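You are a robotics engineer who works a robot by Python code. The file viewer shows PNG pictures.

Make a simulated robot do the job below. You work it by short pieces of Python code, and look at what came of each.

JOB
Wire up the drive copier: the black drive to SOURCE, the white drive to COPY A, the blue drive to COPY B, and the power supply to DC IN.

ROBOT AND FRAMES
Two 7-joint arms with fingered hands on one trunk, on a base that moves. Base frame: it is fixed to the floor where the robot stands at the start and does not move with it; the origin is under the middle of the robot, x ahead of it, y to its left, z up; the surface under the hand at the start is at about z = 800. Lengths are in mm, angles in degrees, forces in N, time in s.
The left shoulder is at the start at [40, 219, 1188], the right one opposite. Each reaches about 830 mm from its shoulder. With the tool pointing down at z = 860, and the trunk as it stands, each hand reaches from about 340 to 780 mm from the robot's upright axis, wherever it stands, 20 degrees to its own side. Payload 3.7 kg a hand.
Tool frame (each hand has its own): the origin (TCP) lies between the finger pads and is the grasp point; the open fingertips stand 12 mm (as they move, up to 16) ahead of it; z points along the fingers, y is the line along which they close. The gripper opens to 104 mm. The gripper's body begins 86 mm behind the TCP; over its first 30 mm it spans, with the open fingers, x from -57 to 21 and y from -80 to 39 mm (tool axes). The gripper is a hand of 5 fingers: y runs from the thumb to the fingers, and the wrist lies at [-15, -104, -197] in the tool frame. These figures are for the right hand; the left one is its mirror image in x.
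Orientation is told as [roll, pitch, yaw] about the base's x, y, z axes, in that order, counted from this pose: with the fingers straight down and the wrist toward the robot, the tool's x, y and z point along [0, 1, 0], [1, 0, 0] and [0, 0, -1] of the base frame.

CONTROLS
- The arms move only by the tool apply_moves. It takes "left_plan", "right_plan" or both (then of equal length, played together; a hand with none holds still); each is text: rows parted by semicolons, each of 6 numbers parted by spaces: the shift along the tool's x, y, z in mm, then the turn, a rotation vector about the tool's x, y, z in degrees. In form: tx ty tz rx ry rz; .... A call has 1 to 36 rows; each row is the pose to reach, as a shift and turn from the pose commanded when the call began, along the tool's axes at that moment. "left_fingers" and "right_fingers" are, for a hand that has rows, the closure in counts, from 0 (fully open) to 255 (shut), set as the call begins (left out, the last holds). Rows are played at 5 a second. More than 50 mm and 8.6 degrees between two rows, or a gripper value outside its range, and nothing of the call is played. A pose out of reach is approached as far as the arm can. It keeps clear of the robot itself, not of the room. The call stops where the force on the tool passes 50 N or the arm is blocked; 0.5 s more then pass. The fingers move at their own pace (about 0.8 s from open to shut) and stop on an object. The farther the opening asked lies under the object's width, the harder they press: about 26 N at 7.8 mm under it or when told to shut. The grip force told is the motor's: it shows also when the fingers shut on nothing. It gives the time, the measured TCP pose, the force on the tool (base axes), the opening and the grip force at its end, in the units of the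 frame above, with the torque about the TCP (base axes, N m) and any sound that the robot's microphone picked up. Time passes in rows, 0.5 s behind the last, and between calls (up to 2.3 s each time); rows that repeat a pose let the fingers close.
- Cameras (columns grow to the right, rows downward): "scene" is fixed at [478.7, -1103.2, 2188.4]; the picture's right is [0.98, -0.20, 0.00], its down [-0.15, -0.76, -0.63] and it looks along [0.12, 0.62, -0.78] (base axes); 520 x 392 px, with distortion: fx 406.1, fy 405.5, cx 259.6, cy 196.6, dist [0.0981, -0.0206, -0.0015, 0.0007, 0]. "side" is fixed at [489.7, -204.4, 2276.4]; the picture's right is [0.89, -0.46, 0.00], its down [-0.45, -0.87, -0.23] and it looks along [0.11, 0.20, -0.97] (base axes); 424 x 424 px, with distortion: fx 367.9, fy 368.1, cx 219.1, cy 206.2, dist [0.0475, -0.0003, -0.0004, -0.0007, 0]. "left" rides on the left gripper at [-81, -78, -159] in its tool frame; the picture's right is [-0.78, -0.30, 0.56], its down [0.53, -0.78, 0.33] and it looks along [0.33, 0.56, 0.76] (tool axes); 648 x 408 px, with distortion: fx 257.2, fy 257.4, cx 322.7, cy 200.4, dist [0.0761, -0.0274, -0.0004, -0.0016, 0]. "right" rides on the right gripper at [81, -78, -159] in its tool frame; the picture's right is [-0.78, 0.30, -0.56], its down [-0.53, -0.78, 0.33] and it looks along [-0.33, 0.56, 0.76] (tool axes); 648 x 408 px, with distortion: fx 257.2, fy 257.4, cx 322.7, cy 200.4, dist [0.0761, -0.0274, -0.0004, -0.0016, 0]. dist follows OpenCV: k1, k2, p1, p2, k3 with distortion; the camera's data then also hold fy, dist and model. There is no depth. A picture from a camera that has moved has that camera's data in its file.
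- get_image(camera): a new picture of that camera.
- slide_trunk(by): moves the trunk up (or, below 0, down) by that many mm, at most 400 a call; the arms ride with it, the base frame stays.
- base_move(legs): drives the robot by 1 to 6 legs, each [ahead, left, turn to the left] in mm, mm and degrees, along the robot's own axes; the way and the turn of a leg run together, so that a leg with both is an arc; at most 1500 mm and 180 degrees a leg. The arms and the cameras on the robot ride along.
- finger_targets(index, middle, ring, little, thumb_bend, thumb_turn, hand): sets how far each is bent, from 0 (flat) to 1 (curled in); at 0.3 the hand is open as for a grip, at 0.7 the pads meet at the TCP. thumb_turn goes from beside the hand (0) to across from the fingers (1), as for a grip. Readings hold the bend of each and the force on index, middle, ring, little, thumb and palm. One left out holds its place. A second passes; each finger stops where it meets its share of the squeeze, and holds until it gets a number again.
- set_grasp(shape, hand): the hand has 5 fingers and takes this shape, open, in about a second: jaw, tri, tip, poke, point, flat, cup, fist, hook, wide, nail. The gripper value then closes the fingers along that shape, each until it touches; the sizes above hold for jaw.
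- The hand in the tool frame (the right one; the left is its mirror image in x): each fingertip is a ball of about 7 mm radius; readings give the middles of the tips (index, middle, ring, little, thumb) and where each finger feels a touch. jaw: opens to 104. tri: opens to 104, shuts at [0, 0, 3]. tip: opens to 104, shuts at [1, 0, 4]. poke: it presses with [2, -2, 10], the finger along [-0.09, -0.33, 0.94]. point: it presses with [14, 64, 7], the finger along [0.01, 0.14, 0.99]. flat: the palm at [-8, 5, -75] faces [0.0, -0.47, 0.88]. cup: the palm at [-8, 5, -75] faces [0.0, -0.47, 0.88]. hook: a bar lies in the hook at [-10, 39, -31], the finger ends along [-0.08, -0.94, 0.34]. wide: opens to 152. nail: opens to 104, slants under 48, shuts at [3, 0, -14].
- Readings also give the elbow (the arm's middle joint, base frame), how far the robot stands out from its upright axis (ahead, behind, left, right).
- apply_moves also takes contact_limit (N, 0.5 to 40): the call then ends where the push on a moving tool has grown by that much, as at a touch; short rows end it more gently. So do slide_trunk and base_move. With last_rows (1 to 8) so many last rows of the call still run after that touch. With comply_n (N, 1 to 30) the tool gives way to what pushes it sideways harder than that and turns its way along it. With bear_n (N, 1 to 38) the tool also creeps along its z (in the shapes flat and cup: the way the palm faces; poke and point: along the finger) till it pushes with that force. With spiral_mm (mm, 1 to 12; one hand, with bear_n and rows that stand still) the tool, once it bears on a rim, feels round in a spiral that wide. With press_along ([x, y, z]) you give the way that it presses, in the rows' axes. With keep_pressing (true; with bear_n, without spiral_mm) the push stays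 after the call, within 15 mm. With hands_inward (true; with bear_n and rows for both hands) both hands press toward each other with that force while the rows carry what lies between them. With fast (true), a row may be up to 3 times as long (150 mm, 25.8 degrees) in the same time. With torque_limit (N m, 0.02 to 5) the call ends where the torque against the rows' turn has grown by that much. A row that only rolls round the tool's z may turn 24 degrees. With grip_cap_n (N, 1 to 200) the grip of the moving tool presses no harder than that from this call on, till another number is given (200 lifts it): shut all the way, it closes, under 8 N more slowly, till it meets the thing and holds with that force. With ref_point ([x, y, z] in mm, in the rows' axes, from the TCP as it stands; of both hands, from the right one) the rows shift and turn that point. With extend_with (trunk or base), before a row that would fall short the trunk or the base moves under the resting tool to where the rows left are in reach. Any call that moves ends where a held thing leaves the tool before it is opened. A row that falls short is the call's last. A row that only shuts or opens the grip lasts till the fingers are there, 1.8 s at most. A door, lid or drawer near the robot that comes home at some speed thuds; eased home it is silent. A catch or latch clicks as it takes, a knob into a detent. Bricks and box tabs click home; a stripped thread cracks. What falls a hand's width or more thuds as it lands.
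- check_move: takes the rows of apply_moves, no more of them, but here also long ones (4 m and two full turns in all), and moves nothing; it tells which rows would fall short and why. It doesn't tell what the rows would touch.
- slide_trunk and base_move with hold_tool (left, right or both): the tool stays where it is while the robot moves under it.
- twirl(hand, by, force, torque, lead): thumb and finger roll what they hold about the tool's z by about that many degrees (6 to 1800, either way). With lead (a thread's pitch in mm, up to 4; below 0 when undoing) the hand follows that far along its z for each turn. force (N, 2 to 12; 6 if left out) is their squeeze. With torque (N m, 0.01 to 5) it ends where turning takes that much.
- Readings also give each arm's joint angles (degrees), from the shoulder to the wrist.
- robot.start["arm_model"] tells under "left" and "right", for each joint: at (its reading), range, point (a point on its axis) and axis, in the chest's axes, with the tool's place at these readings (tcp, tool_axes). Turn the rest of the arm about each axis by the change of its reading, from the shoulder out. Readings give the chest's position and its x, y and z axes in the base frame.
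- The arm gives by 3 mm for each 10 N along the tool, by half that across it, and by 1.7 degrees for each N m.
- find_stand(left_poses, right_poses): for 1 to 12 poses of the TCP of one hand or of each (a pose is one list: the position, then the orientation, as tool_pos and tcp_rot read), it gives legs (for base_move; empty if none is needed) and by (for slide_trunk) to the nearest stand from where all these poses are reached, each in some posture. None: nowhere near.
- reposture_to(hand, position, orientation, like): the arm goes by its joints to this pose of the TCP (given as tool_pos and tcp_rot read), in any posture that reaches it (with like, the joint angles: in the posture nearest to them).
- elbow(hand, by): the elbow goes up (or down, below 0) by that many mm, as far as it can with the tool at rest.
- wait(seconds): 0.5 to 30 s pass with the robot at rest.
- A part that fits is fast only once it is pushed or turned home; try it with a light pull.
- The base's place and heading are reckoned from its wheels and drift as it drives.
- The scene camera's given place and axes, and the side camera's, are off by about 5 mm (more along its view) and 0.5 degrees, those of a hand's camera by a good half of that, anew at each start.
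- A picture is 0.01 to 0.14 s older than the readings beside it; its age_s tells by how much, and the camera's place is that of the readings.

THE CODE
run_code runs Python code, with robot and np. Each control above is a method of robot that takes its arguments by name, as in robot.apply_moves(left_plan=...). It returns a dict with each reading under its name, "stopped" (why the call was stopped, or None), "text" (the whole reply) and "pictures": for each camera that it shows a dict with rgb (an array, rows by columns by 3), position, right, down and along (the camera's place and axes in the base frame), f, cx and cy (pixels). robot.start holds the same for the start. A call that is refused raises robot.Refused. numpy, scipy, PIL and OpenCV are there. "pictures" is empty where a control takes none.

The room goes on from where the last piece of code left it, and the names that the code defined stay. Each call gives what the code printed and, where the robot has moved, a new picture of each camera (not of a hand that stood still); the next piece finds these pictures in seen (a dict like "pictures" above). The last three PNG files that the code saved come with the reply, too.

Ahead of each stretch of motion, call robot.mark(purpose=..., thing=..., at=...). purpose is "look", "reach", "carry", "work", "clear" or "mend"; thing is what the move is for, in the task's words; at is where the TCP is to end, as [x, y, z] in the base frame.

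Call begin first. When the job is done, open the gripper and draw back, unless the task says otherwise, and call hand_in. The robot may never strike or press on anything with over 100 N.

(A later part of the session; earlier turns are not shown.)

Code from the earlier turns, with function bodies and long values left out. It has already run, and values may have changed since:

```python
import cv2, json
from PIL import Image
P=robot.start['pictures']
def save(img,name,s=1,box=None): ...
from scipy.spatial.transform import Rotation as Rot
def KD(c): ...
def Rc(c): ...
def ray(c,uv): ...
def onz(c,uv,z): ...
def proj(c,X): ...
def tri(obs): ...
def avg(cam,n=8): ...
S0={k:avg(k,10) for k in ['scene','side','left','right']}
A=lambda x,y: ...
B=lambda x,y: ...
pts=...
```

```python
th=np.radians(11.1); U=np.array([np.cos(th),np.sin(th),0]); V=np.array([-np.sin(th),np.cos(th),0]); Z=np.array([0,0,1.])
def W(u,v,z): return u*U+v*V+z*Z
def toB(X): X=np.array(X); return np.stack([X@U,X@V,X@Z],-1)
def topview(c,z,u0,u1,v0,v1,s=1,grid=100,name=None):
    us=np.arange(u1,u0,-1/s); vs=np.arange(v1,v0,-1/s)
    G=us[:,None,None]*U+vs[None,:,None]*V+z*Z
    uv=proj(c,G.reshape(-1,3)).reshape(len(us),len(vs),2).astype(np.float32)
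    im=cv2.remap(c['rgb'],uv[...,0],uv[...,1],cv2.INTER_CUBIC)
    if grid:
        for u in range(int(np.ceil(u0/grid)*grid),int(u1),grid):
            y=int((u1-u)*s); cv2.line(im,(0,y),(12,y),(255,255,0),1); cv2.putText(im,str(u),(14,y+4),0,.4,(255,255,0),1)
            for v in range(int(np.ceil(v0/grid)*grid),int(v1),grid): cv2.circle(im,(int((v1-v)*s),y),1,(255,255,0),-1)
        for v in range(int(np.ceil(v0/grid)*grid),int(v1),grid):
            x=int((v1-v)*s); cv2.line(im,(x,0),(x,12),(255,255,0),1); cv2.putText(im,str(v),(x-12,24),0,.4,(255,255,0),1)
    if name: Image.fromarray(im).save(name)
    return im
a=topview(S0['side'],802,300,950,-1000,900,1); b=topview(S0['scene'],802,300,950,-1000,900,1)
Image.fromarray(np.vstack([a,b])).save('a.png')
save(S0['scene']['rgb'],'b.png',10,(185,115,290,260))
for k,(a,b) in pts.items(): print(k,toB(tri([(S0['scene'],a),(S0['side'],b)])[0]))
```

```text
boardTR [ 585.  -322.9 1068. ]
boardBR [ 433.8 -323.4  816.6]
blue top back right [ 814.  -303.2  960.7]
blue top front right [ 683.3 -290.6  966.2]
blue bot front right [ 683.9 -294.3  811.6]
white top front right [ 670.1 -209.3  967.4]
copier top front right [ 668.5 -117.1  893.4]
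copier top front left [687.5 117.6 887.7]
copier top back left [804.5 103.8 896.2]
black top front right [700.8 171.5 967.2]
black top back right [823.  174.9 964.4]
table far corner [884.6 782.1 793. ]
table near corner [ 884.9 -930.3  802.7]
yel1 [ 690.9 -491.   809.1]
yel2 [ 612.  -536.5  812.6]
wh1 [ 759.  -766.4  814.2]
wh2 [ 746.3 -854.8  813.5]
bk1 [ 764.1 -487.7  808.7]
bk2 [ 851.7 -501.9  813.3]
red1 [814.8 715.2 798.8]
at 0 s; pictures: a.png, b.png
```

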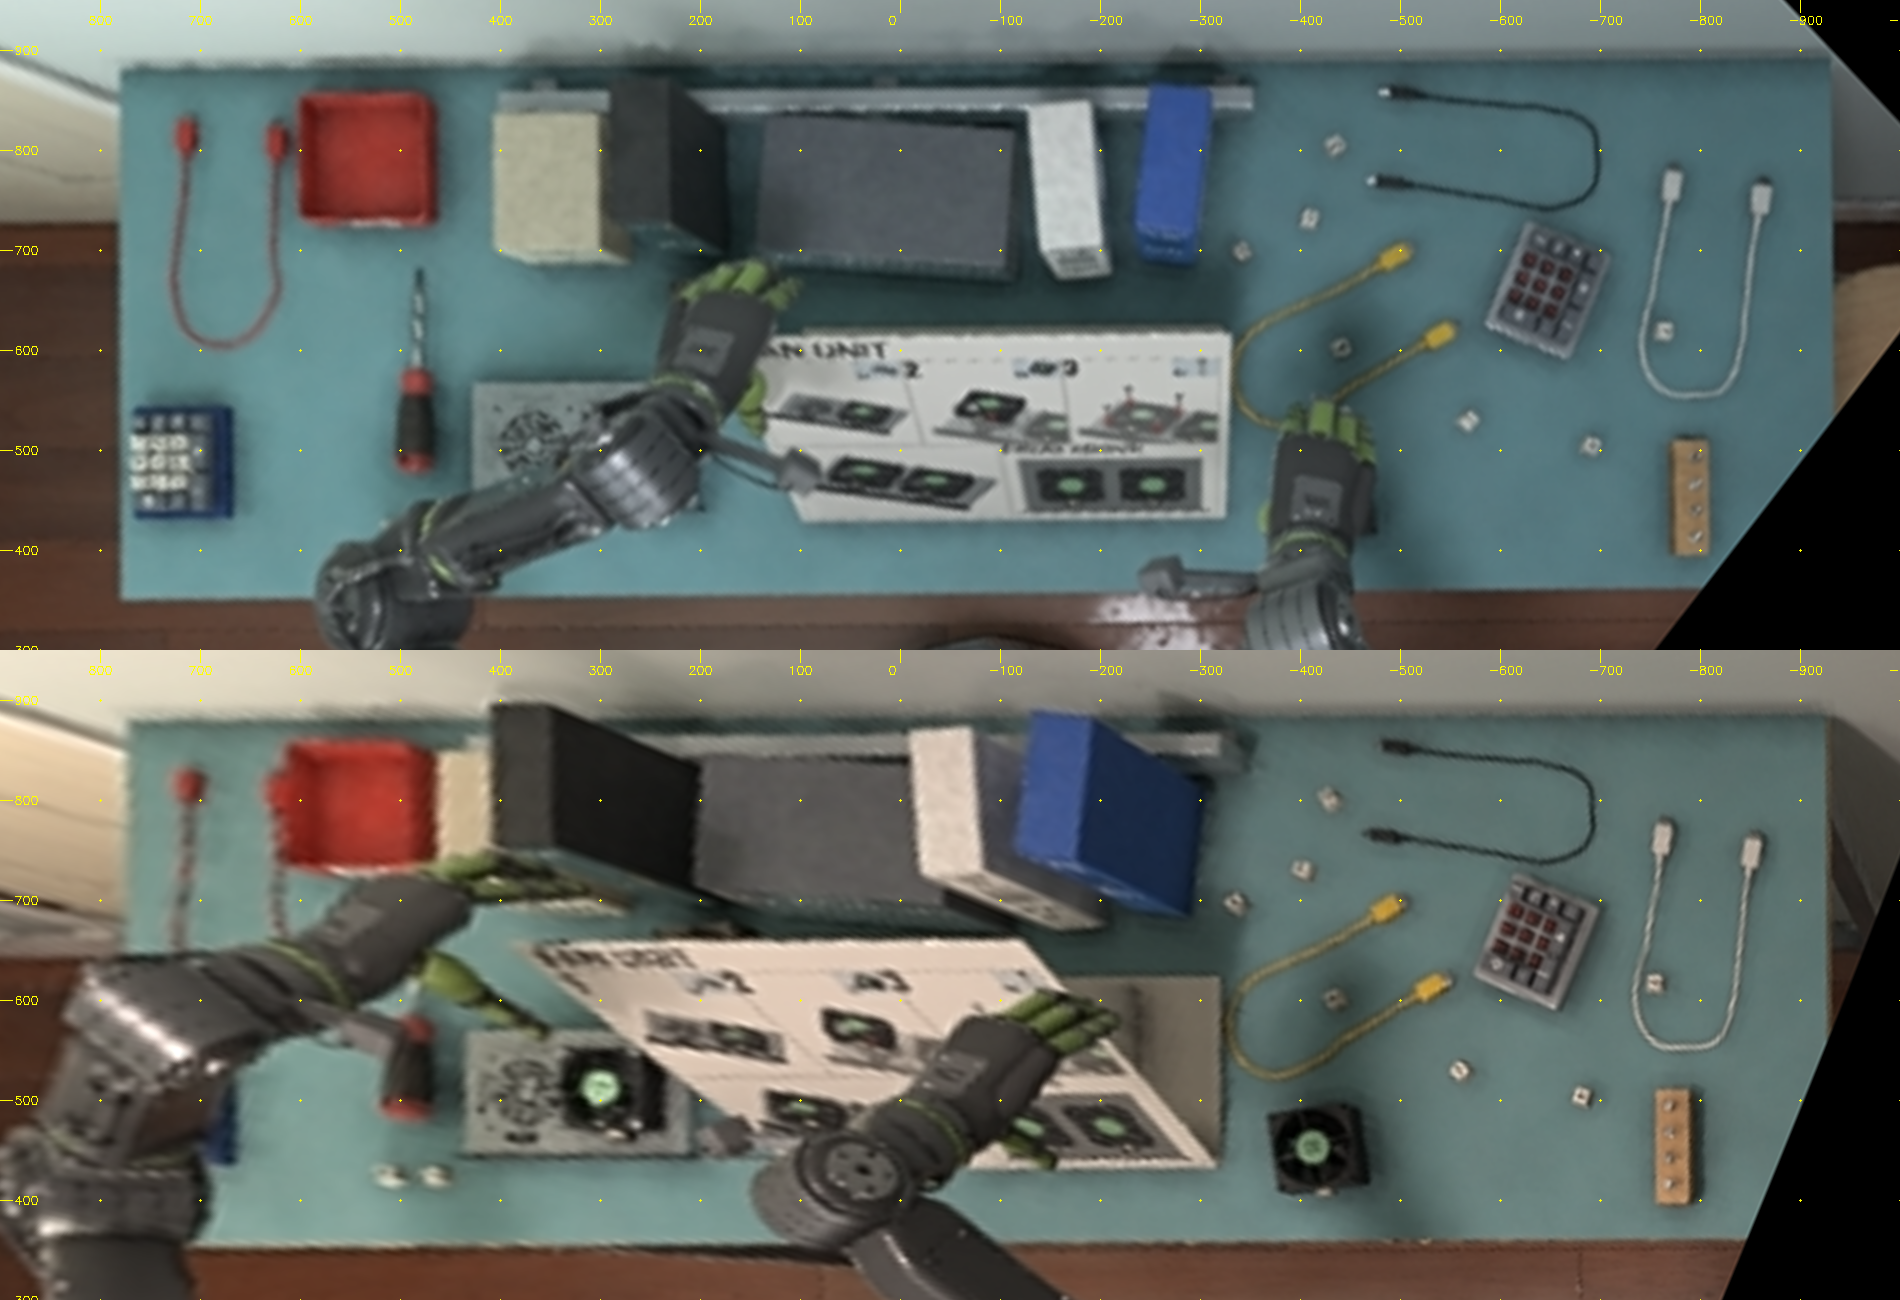

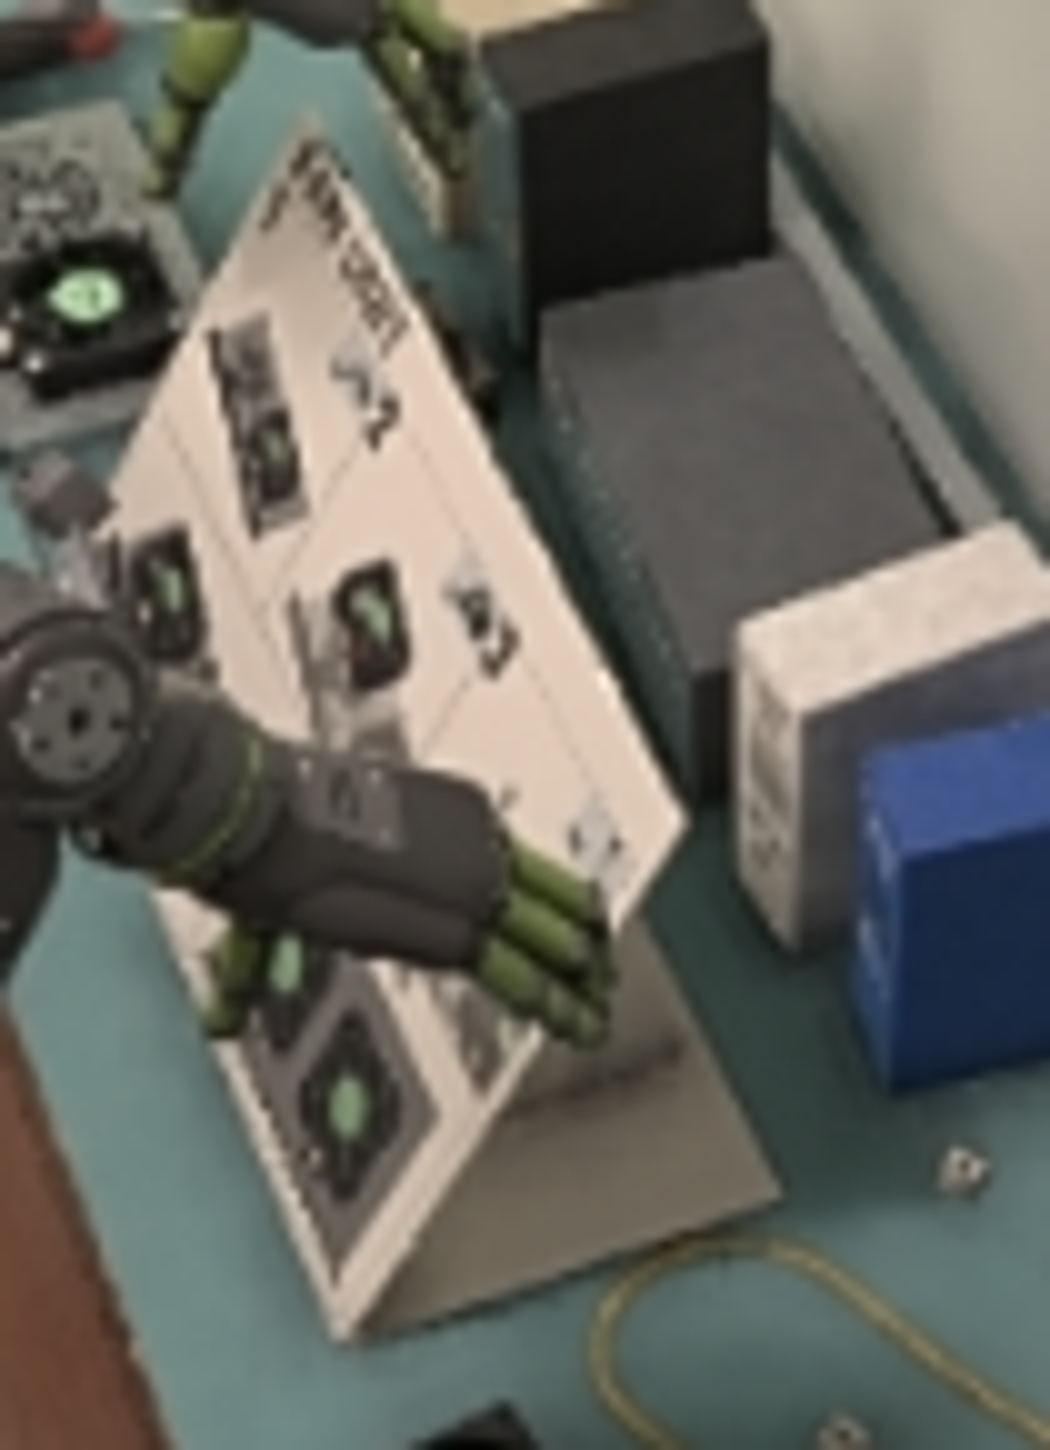

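```python
from scipy.optimize import least_squares
R0=np.array([[0,1,0],[1,0,0],[0,0,-1.]]).T
def rpy2R(r): return Rot.from_euler('xyz',r,degrees=True).as_matrix()@R0
def R2rpy(R): return Rot.from_matrix(R@R0.T).as_euler('xyz',degrees=True)
def rv(axis,deg): axis=np.array(axis,float); return Rot.from_rotvec(axis/np.linalg.norm(axis)*np.radians(deg)).as_matrix()
def ang(Ra,Rb): return np.degrees(Rot.from_matrix(Ra.T@Rb).magnitude())
ST=dict(robot.start)
def upd(r):
    for k,v in r.items():
        if k not in('pictures',): ST[k]=v
    return r
def pose(h): return np.array(ST[h+'_tool_pos'],float),rpy2R(ST[h+'_tcp_rot'])
AM=robot.start['arm_model']
def fk(h,q):
    m=AM[h]; R=np.eye(3); t=np.zeros(3); pts=[]
    for i in range(7):
        p=np.array(m['point'][i]); pts.append(R@p+t)
        Ri=rv(m['axis'][i],q[i]-m['at'][i]); t=t+R@(p-Ri@p); R=R@Ri
    return R@np.array(m['tcp'])+t, R@np.array(m['tool_axes']).T, np.array(pts)
def chest(): return np.array(ST['chest position'],float),np.array(ST['chest axes'],float).T
def ik(h,p,R,q0,ch=None,w=0.02,marg=3):
    c,Cx=ch if ch else chest(); pc=Cx.T@(p-c); Rc_=Cx.T@R; rg=np.array(AM[h]['range'])
    def f(q):
        a,b,_=fk(h,q); return np.r_[a-pc,200*Rot.from_matrix(b@Rc_.T).as_rotvec(),w*(q-q0)]
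    s=least_squares(f,np.clip(q0,rg[:,0]+marg+.1,rg[:,1]-marg-.1),bounds=(rg[:,0]+marg,rg[:,1]-marg))
    a,b,pts=fk(h,s.x); return s.x,np.linalg.norm(s.fun[:6]),pts@Cx.T+c
for h in['left','right']:
    a,b,pts=fk(h,ST[h+'_joint angles']); c,Cx=chest(); print(h,Cx@a+c,R2rpy(Cx@b),(pts@Cx.T+c)[[3,5,6]], (pts[5:7]-a)@b)
# board measurements with the hand cameras too
L=lambda x,y:((x+.5)/2.5-.5,(y+.5)/2.5-.5)
print('TR',toB(tri([(S0['scene'],A(569,685)),(S0['side'],B(880,968)),(S0['right'],L(699,277))])[0]),tri([(S0['scene'],A(569,685)),(S0['side'],B(880,968)),(S0['right'],L(699,277))])[1])
X,e=tri([(S0['scene'],A(395,943)),(S0['side'],B(731,1083)),(S0['right'],L(437,740))]);print('BR',toB(X),e)
X,e=tri([(S0['side'],B(472,750)),(S0['left'],L(1175,995))]);print('BL',toB(X),e)
print('TL',toB(onz(S0['scene'],(185+310/10-.5,115+112/10-.5),1067)))
for n,ob in {'y1':[(S0['scene'],A(780,1012)),(S0['side'],B(1048,1053)),(S0['right'],L(772,467))],'y2':[(S0['scene'],A(712,1094)),(S0['side'],B(1018,1145)),(S0['right'],L(801,566))],
 'white TL front':[(S0['scene'],A(594,591)),(S0['left'],L(1170,183))],'white TR front':[(S0['scene'],A(620,630)),(S0['side'],B(857,815)),(S0['left'],L(1274,71))],'white TR back':[(S0['scene'],A(762,580)),(S0['side'],B(966,720)),(S0['left'],L(1056,29))],'white TL back':[(S0['scene'],A(731,535)),(S0['side'],B(921,677)),(S0['left'],L(984,113))],
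 'blue TL back':[(S0['scene'],A(808,621)),(S0['side'],B(1020,757)),(S0['right'],L(609,38))],'blue TR back':[(S0['scene'],A(830,668)),(S0['side'],B(1050,797)),(S0['right'],L(685,103))]}.items():
    X,e=tri(ob);print(n,toB(X),e)
```

```text
left [ 545.4  156.2 1075.7] [-0. -0.  0.] [[ 302.3  388.3 1132.1]
 [ 440.9  171.3 1272.9]
 [ 474.   171.3 1228.9]] [[  15.  -104.4 -197.3]
 [  15.   -71.3 -153.3]]
right [ 523.7 -275.8 1087.6] [ 0.  -0.1  0.1] [[ 240.8 -454.8 1118.4]
 [ 418.8 -290.9 1284.5]
 [ 452.  -290.9 1240.7]] [[ -15.  -104.4 -197.2]
 [ -14.9  -71.4 -153.3]]
TR [ 585.5 -321.7 1065.9] [0.9 1.7 1.1]
BR [ 434.2 -321.9  814. ] [0.9 1.7 1.5]
BL [431.9 109.5 743.6] [3.5 3.5]
TL [ 580.3   88.5 1067. ]
y1 [ 692.4 -489.7  808.3] [2.9 1.9 3.3]
y2 [ 614.  -534.8  808.8] [2.4 2.6 3.3]
white TL front [ 672.5 -161.1  968.4] [4.4 4.4]
white TR front [ 671. -211.  975.] [3.6 4.1 5.6]
white TR back [ 800.4 -203.9  970.7] [3.3 0.8 2.6]
white TL back [ 795.3 -149.8  972.6] [2.7 2.5 2.2]
blue TL back [ 816.3 -255.9  966.7] [2.3 4.  4.1]
blue TR back [ 813.4 -303.8  963.8] [3.4 2.4 1.2]
at 0 s; pictures: none, as the robot has not moved
```

```python
from scipy.spatial.transform import Slerp
from scipy.interpolate import PchipInterpolator
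BM=np.array([U,V,Z]).T
def axes(y,z):
    z=np.array(z,float);z/=np.linalg.norm(z);y=np.array(y,float);y-=z*(y@z);y/=np.linalg.norm(y);return np.array([np.cross(y,z),y,z]).T
def path(wps,n=None,step=40,astep=7.5,ease=True):
    # wps: list of (p,R) including the start; smooth path
    ps=np.array([w[0] for w in wps],float); Rs=Rot.from_matrix([w[1] for w in wps])
    d=[max(np.linalg.norm(ps[i+1]-ps[i])/step,ang(wps[i][1],wps[i+1][1])/astep,1e-3) for i in range(len(wps)-1)]
    s=np.r_[0,np.cumsum(d)]; f=PchipInterpolator(s,ps); g=Slerp(s,Rs)
    n0=n or max(1,int(np.ceil(s[-1]*(1.12 if ease and s[-1]>2 else 1))))
    while True:
        t=np.linspace(0,1,n0+1)
        if ease and n0>3:
            w=np.ones(n0); w[0]=.6; w[-1]=.5; w[-2]=.85; t=np.r_[0,np.cumsum(w)]/w.sum()
        t=np.clip(t*s[-1],0,s[-1]); out=[(f(x),g(x).as_matrix()) for x in t]
        if n or all(np.linalg.norm(out[i+1][0]-out[i][0])<48 and ang(out[i][1],out[i+1][1])<8.4 for i in range(n0)): return out[1:]
        n0+=1
def rows(ref,ps):
    p0,Rr=ref; o=[]
    for p,R in ps:
        t=Rr.T@(p-p0); r=np.degrees(Rot.from_matrix(Rr.T@R).as_rotvec()); o.append(' '.join('%.2f'%x for x in np.r_[t,r]))
    return '; '.join(o)
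def handsph(h,tips=None):
    tips=np.array(ST[h+'_fingertips'] if tips is None else tips,float).copy()
    if h=='left': tips[:,0]*=-1
    S=[]
    for x in(-42,-17,6):
        for y,z,r in((-40,-118,22),(-15,-103,20),(10,-90,19),(32,-76,17)): S.append([x,y,z,r])
    for i,x in enumerate((10,-10,-29,-47)):
        k=np.array([x,36,-70.]); m=(k+tips[i])/2+np.array([0,14,0])
        S+= [[*tips[i],8],[*m,11],[*((m+tips[i])/2),9],[*((m+k)/2),11]]
    k=np.array([5,-35,-88.]); m=(k+tips[4])/2+np.array([0,-10,0]); S+=[[*tips[4],9],[*m,13],[*((m+tips[4])/2),11],[*k,20],[*((m+k)/2),17]]
    S+=[[-15,-60,-138,36],[-15,-75,-158,44],[-15,-104,-197,52],[81,-80,-163,22],[50,-80,-165,12]]
    S=np.array(S,float)
    if h=='left': S[:,0]*=-1
    return S
OB={}
def box(name,c,half,R=np.eye(3)): OB[name]=(W(*c),BM@R,np.array(half,float))
def box2(name,u0,u1,v0,v1,z0,z1): box(name,((u0+u1)/2,(v0+v1)/2,(z0+z1)/2),((u1-u0)/2,(v1-v0)/2,(z1-z0)/2))
box2('bench',355,885,-930,780,760,802);box2('wall',890,1000,-2000,900,0,2500)
box('board',(511,-113,937),(3,210,150),rv([0,1,0],30.3))
box2('black',698,825,170,228,802,967);box2('white',668,800,-211,-150,802,970);box2('blue',682,818,-304,-238,802,967);box2('copier',668,805,-125,118,802,892);box2('psu',688,810,270,375,802,880)
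box2('plate',443,570,190,430,802,840);box2('fan',405,500,-465,-375,802,830);box2('tray',720,850,455,590,802,840)
def clear(h,p,R,pts=None,skip=(),tips=None):
    S=handsph(h,tips); C=S[:,:3]@R.T+p; r=S[:,3]
    if pts is not None:
        ex=[pts[3]+(pts[5]-pts[3])*t for t in np.linspace(0,1,7)]+[pts[1]+(pts[3]-pts[1])*t for t in np.linspace(.2,1,5)]
        C=np.vstack([C,ex]); r=np.r_[r,[48]*7,[55]*5]
    res={}
    for k,(c,Rb,hf) in OB.items():
        if k in skip: continue
        q=np.abs((C-c)@Rb)-hf; d=np.linalg.norm(np.maximum(q,0),axis=1)+np.minimum(q.max(1),0)-r; res[k]=(d.min(),int(d.argmin()))
    k=min(res,key=lambda k:res[k][0]); return k,round(res[k][0],1),res[k][1]
def sim(h,ps,q=None,ch=None,every=1,skip=(),tips=None,show=True):
    q=np.array(ST[h+'_joint angles'] if q is None else q,float)
    for i,(p,R) in enumerate(ps):
        q,e,pts=ik(h,p,R,q,ch)
        if show and(i%every==0 or i==len(ps)-1): print(h[0],i,toB(p).round(),q.round(),'err%.1f'%e,'elb',toB(pts[3]).round(),clear(h,p,R,pts,skip,tips))
    return q
bb=W(np.sin(np.radians(30.3)),0,np.cos(np.radians(30.3))); nn=W(np.cos(np.radians(30.3)),0,-np.sin(np.radians(30.3)))
gc=W(434,0,808)+180*bb+2*nn
print(toB(gc))
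RL=axes(nn,-V); RR=axes(nn,V)
gL=gc+V*(95-30); gR=gc+V*(-322+30)
pl,Rl=pose('left'); pr,Rr=pose('right')
def mid(Ra,Rb,t): return Slerp([0,1],Rot.from_matrix([Ra,Rb]))(t).as_matrix()
wl=[(pl,Rl),(W(560,150,1075),mid(Rl,RL,.2)),(gL+V*85+bb*25,mid(Rl,RL,.85)),(gL+V*60,RL)]
wr=[(pr,Rr),(W(500,-400,1040),mid(Rr,RR,.45)),(gR-V*60,RR)]
PL=path(wl); PR=path(wr,n=len(PL))
sim('left',PL,every=2); sim('right',PR,every=2)
print(robot.check_move(left_plan=rows((pl,Rl),PL+[(gL,RL)]),right_plan=rows((pr,Rr),PR+[(gR,RR)]))['text'])
```

```text
[526.5   0.  962.4]
l 0 [ 567.   76. 1075.] [ 73.  40. -50. 103.  54. -96.  51.] err0.0 elb [ 358.  349. 1126.] ('board', np.float64(26.2), 12)
l 2 [ 561.  149. 1075.] [ 64.  54. -40. 105.  67. -87.  50.] err0.0 elb [ 308.  417. 1117.] ('board', np.float64(40.8), 12)
l 4 [ 554.  151. 1069.] [ 57.  58. -34. 105.  75. -80.  55.] err0.0 elb [ 285.  436. 1105.] ('board', np.float64(42.0), 12)
l 6 [ 550.  151. 1050.] [ 46.  62. -29. 105.  82. -69.  59.] err0.0 elb [ 257.  453. 1091.] ('board', np.float64(47.5), 12)
l 8 [ 546.  151. 1024.] [ 34.  64. -24. 104.  89. -57.  61.] err0.0 elb [ 229.  466. 1076.] ('board', np.float64(55.2), 12)
l 10 [542. 151. 998.] [ 21.  64. -19. 103.  97. -47.  60.] err0.0 elb [ 204.  470. 1057.] ('board', np.float64(62.8), 12)
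l 12 [536. 145. 976.] [ 10.  59. -14. 102. 105. -39.  57.] err0.0 elb [ 180.  464. 1028.] ('board', np.float64(61.5), 28)
l 14 [527. 125. 962.] [  5.  55. -13. 103. 107. -34.  58.] err0.0 elb [ 165.  452. 1002.] ('plate', np.float64(45.7), 25)
r 0 [ 469. -379. 1082.] [  66.   50.  -38.  102. -121.   95. -144.] err0.0 elb [ 148. -492. 1115.] ('board', np.float64(74.5), 12)
r 2 [ 482. -391. 1069.] [  63.   50.  -33.   92. -113.   91. -145.] err0.0 elb [ 145. -491. 1105.] ('board', np.float64(75.2), 12)
r 4 [ 493. -398. 1054.] [  60.   48.  -29.   83. -106.   88. -147.] err0.0 elb [ 146. -486. 1093.] ('board', np.float64(75.9), 12)
r 6 [ 501. -400. 1037.] [  57.   46.  -26.   74.  -99.   86. -148.] err0.0 elb [ 149. -479. 1079.] ('board', np.float64(75.9), 12)
r 8 [ 508. -396. 1019.] [  54.   43.  -22.   65.  -92.   85. -149.] err0.0 elb [ 153. -470. 1063.] ('board', np.float64(70.9), 12)
r 10 [ 516. -385.  999.] [  51.   40.  -19.   58.  -86.   84. -150.] err0.0 elb [ 158. -456. 1044.] ('board', np.float64(62.2), 12)
r 12 [ 523. -367.  978.] [  47.   35.  -15.   52.  -80.   82. -150.] err0.0 elb [ 162. -438. 1023.] ('board', np.float64(54.8), 12)
r 14 [ 527. -352.  962.] [  44.   32.  -13.   48.  -77.   82. -150.] err0.0 elb [ 164. -423. 1007.] ('board', np.float64(52.3), 28)
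every row is in reach
left fingertips at the last pose, as now bent (base frame): [[556.0, 173.0, 940.0], [549.0, 171.0, 925.0], [540.0, 173.0, 910.0], [527.0, 190.0, 898.0], [454.0, 154.0, 994.0]]
right fingertips at the last pose, as now bent (base frame): [[623.0, -171.0, 940.0], [615.0, -172.0, 925.0], [607.0, -177.0, 910.0], [602.0, -198.0, 898.0], [521.0, -192.0, 994.0]]
at 0 s; pictures: scene, side
```

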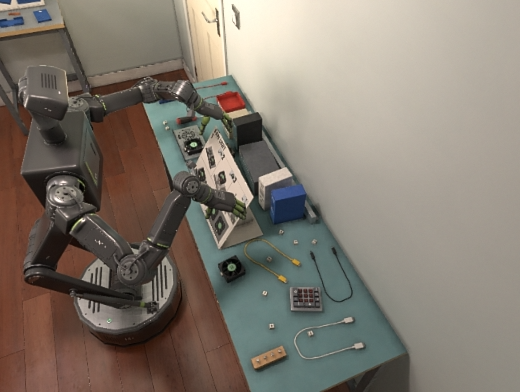

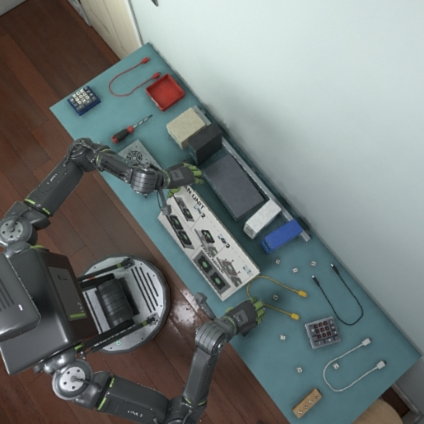

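```python
CMD={'left':pose('left'),'right':pose('right')}
KEYS=['tool_pos','tcp_rot','contact_force','torque','finger_gap','finger_force','finger forces','joint angles']
def rep(r,hs):
    print('t',r.get('time'),'stopped:',r.get('stopped'))
    for h in hs: print(' ',h,'uvz',toB(r[h+'_tool_pos']),{k:r[h+'_'+k] for k in KEYS[1:]})
    ex=[l for l in r['text'].split('\n') if not any(l.startswith(x) for x in('left_','right_','time','trunk travel','robot x','stands out','chest'))]
    if ex: print('  ',ex)
def go(left=None,right=None,lf=None,rf=None,quiet=False,**kw):
    a={}
    for h,ps,f in(('left',left,lf),('right',right,rf)):
        if ps is not None:
            a[h+'_plan']=rows(CMD[h],ps)
            if f is not None: a[h+'_fingers']=int(f)
    r=upd(robot.apply_moves(**a,**kw))
    hs=[h for h,ps in(('left',left),('right',right)) if ps is not None]
    for h,ps in(('left',left),('right',right)):
        if ps is not None:
            if r['stopped'] or any(k in kw for k in('bear_n','comply_n','extend_with')): CMD[h]=pose(h)
            else: CMD[h]=(np.array(ps[-1][0]),np.array(ps[-1][1]))
    if not quiet: rep(r,hs)
    return r
robot.mark(purpose='reach',thing='instruction board that stands in front of the drive copier',at=list(map(float,gL)))
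r=go(PL,PR)
for h in('left','right'): print(toB(CMD[h][0]),ang(CMD[h][1],pose(h)[1]))
S1={k:avg(k,6) for k in ['left','right','side','scene']}
save(S1['left']['rgb'],'a.png',2.5);save(S1['right']['rgb'],'b.png',2.5)
```

```text
t 4.1 stopped: None
  left uvz [526.4 125.7 965.6] {'tcp_rot': [-89.9, 29.9, 11.2], 'contact_force': [0.2, 0.2, -0.2], 'torque': [-0.04, -0.02, -0.02], 'finger_gap': 103.7, 'finger_force': 0.0, 'finger forces': [0.0, 0.0, 0.0, 0.0, 0.0, 0.1], 'joint angles': [4.5, 55.7, -13.0, 104.1, 107.8, -32.7, 58.2]}
  right uvz [ 524.7 -349.8  963.4] {'tcp_rot': [89.9, 30.3, 11.0], 'contact_force': [-0.8, 0.6, 0.7], 'torque': [-0.02, 0.0, 0.01], 'finger_gap': 103.8, 'finger_force': 0.1, 'finger forces': [0.1, 0.1, 0.1, 0.1, 0.0, 0.0], 'joint angles': [42.9, 33.1, -13.6, 51.0, -75.2, 80.5, -148.7]}
   ["left joints allow a turn about the tool's z of: [140.0, -140.0]", "right joints allow a turn about the tool's z of: [50.0, -20.0]"]
[526.5 125.  962.4] 0.41227379465134006
[ 526.5 -352.   962.4] 0.09954619847779891
at 4 s; pictures: scene, right, left, side, a.png, b.png
```

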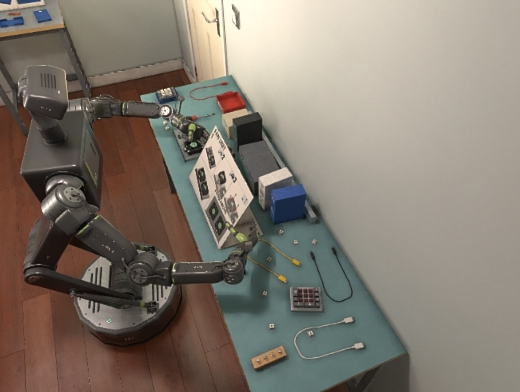

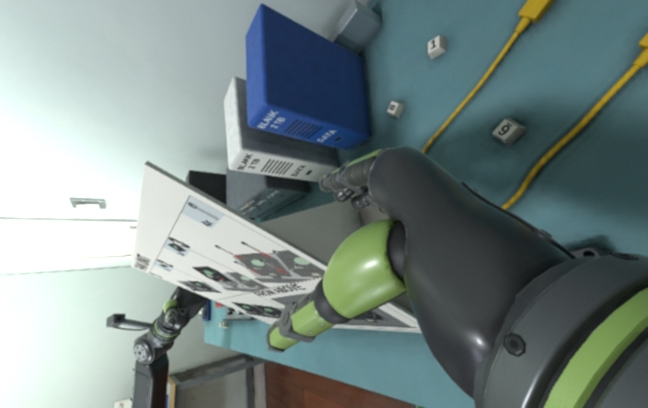

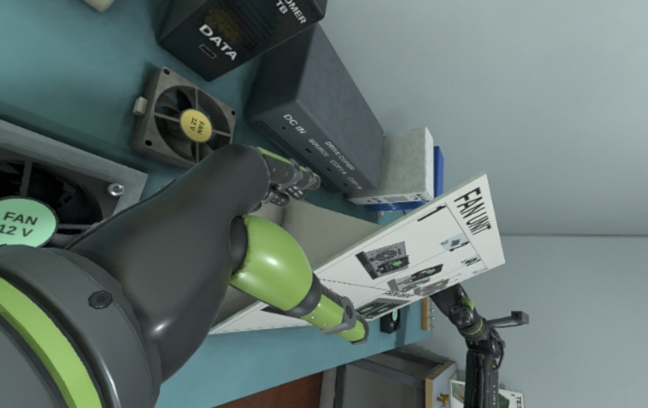

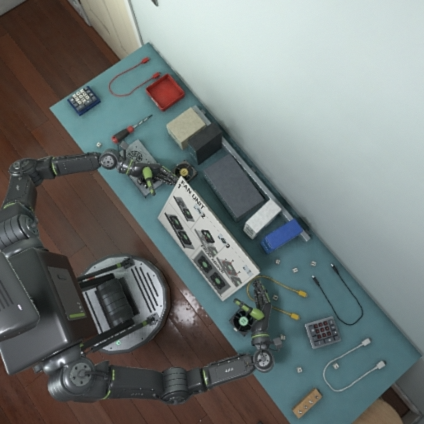

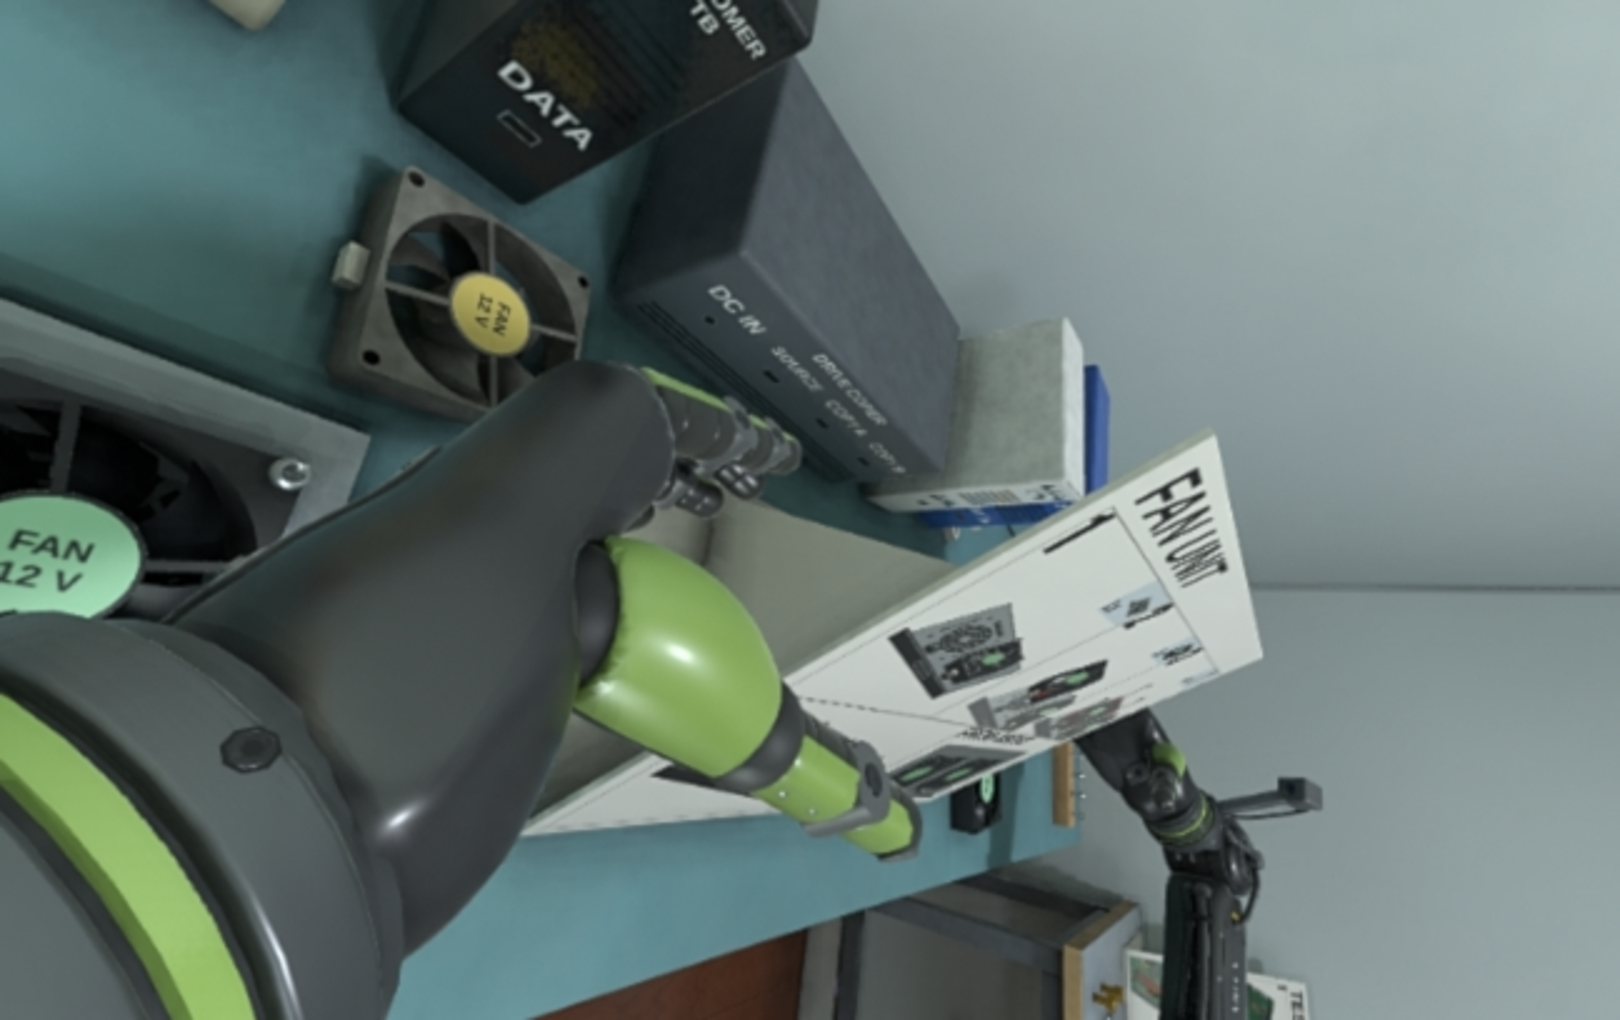

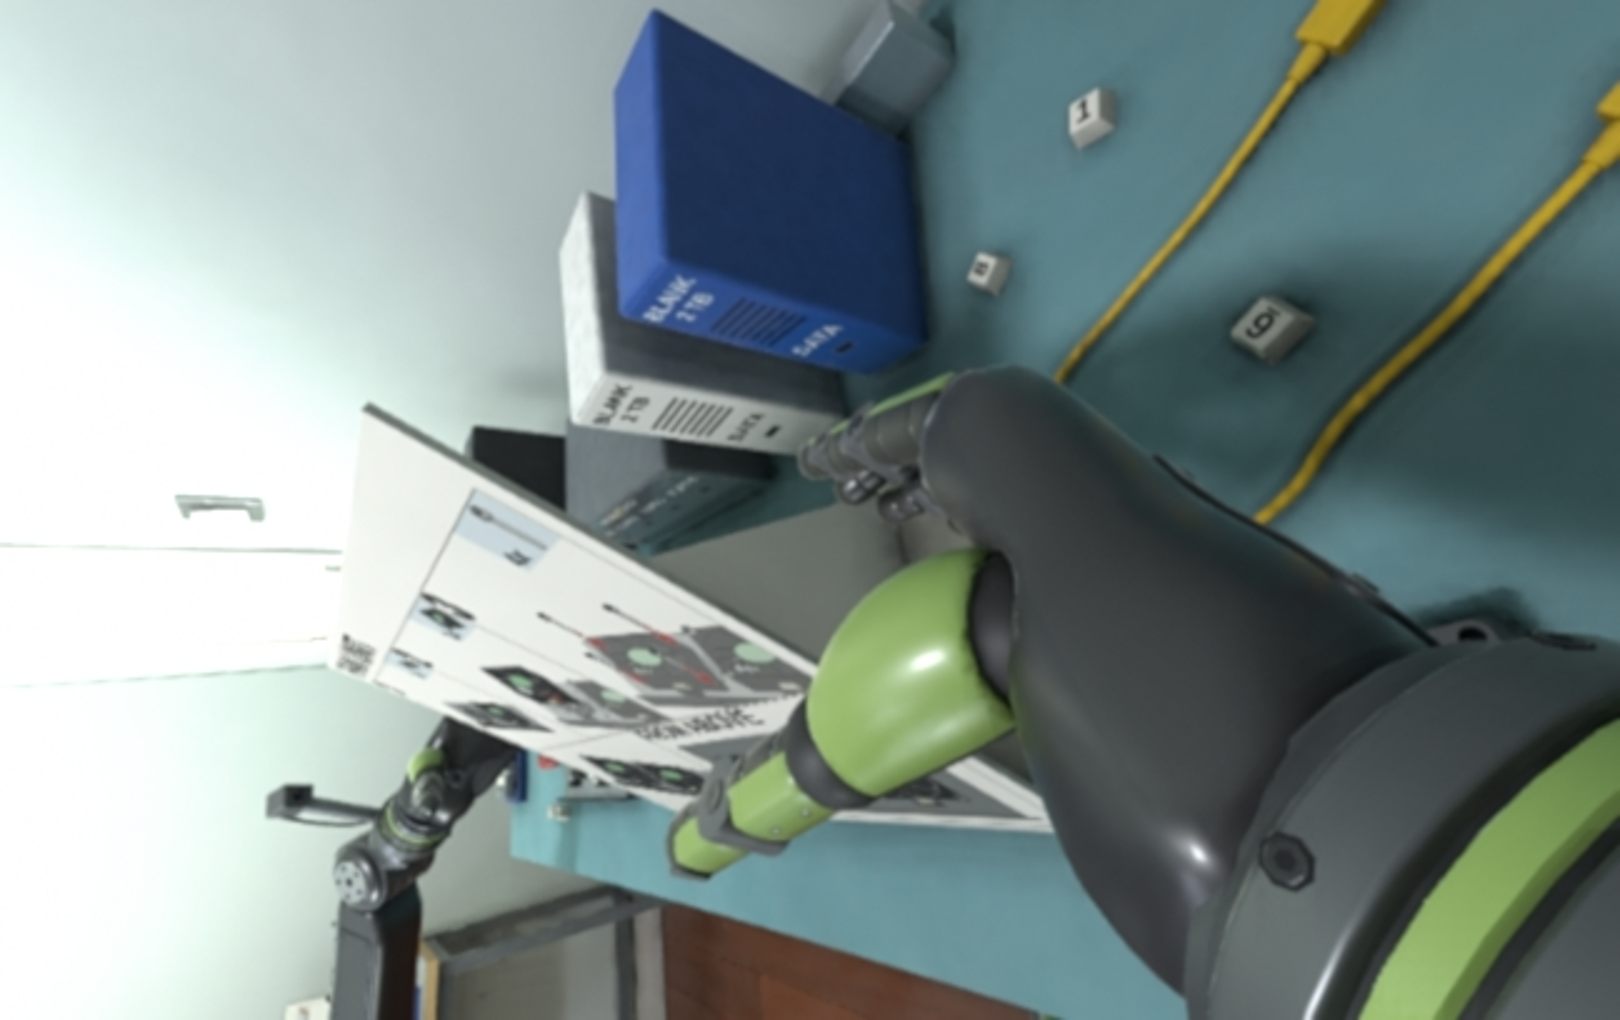

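```python
def T(n,ob):
    X,e=tri(ob);print(n,toB(X),e);return X
l,rr=S1['left'],S1['right']
T('TL',[(l,L(1213,430)),(rr,L(330,665)),(S0['scene'],(185+310/10-.5,115+112/10-.5))])
T('TR',[(l,L(1263,657)),(rr,L(365,410)),(S0['right'],L(699,277))])
def onplane(c,uv,p0,n):
    o,d=ray(c,uv);return o+d*((p0-o)@n)/(d@n)
print('left edge',[toB(onplane(l,L(*x),W(434,0,808),nn)) for x in[(1213,432),(800,690),(545,830)]])
print('right edge',[toB(onplane(rr,L(*x),W(434,0,808),nn)) for x in[(365,410),(805,678),(1040,810)]])
print('bottom',toB(onz(l,L(600,829),803)),toB(onz(rr,L(1000,828),803)),toB(onz(S0['left'],L(1175,995),803)),toB(onz(S0['right'],L(437,740),803)))
T('blue top front right',[(rr,L(667,258)),(S0['scene'],A(676,700)),(S0['side'],B(927,877))])
T('blue top back right',[(rr,L(655,10)),(S0['right'],L(685,103)),(S0['scene'],A(830,668))])
T('white top front right',[(rr,L(607,373)),(S0['left'],L(1274,71))])
T('white top front left',[(rr,L(572,420)),(S0['left'],L(1170,183)),(l,L(1065,492))])
T('white top back left',[(rr,L(559,247)),(S0['left'],L(984,113)),(l,L(1064,318))])
T('key 1',[(rr,L(1084,113)),(S0['right'],L(693,389))])
T('key 8',[(rr,L(983,272)),(S0['scene'],A(707,858)),(S0['side'],B(951,927))])
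T('black top front right',[(l,L(810,42)),(S0['scene'],A(487,325)),(S0['side'],B(627,482))])
T('copier top front left',[(l,L(743,253)),(S0['scene'],A(497,432)),(S0['side'],B(655,560))])
for n,x in dict(blackBL=(397,103),blackBR=(525,203),copBL=(614,298),copBR=(862,483)).items(): print(n,toB(onz(l,L(*x),802)))
for n,x in dict(fan1=(412,168),fan2=(592,275),fan3=(345,365)).items(): print(n,toB(onz(l,L(*x),827)))
save(l['rgb'],'a.png',7,(180,0,400,210));save(rr['rgb'],'b.png',8,(220,80,390,230))
```

```text
TL [ 584.8   94.1 1066.6] [4.2 4.  5. ]
TR [ 590.3 -320.6 1065.9] [2.7 3.4 3.5]
left edge [array([ 584.7,  102.7, 1066. ]), array([509.6,  88.3, 937.4]), array([446.1,  97.1, 828.7])]
right edge [array([ 586.7, -327.9, 1069.4]), array([ 510.3, -316.3,  938.7]), array([ 451.1, -321.5,  837.2])]
bottom [439.2  47.  803. ] [ 435.7 -268.2  803. ] [437.9  90.9 803. ] [ 435.6 -321.6  803. ]
blue top front right [ 685.4 -294.   968.8] [7.5 2.2 5.3]
blue top back right [ 811.6 -307.9  967.9] [6.8 4.8 3.6]
white top front right [ 681.5 -216.   969.2] [0.7 0.7]
white top front left [ 677.3 -161.3  968.3] [3.6 0.6 4. ]
white top back left [ 808.  -151.3  968.1] [4.2 3.8 3.9]
key 1 [ 745.  -406.1  798.5] [4.4 4.4]
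key 8 [ 696.4 -343.8  816.8] [4.  2.8 2.1]
black top front right [701.4 172.2 967.2] [1.6 0.6 1. ]
copier top front left [688.2 115.7 893.3] [4.3 3.5 1.2]
blackBL [711.3 225.  802. ]
blackBR [711.2 169.4 802. ]
copBL [697.6 113.9 802. ]
copBR [ 695.3 -155.2  802. ]
fan1 [672.7 219.7 827. ]
fan2 [682.7 143.1 827. ]
fan3 [592.2 216.6 827. ]
at 4 s; pictures: a.png, b.png
```

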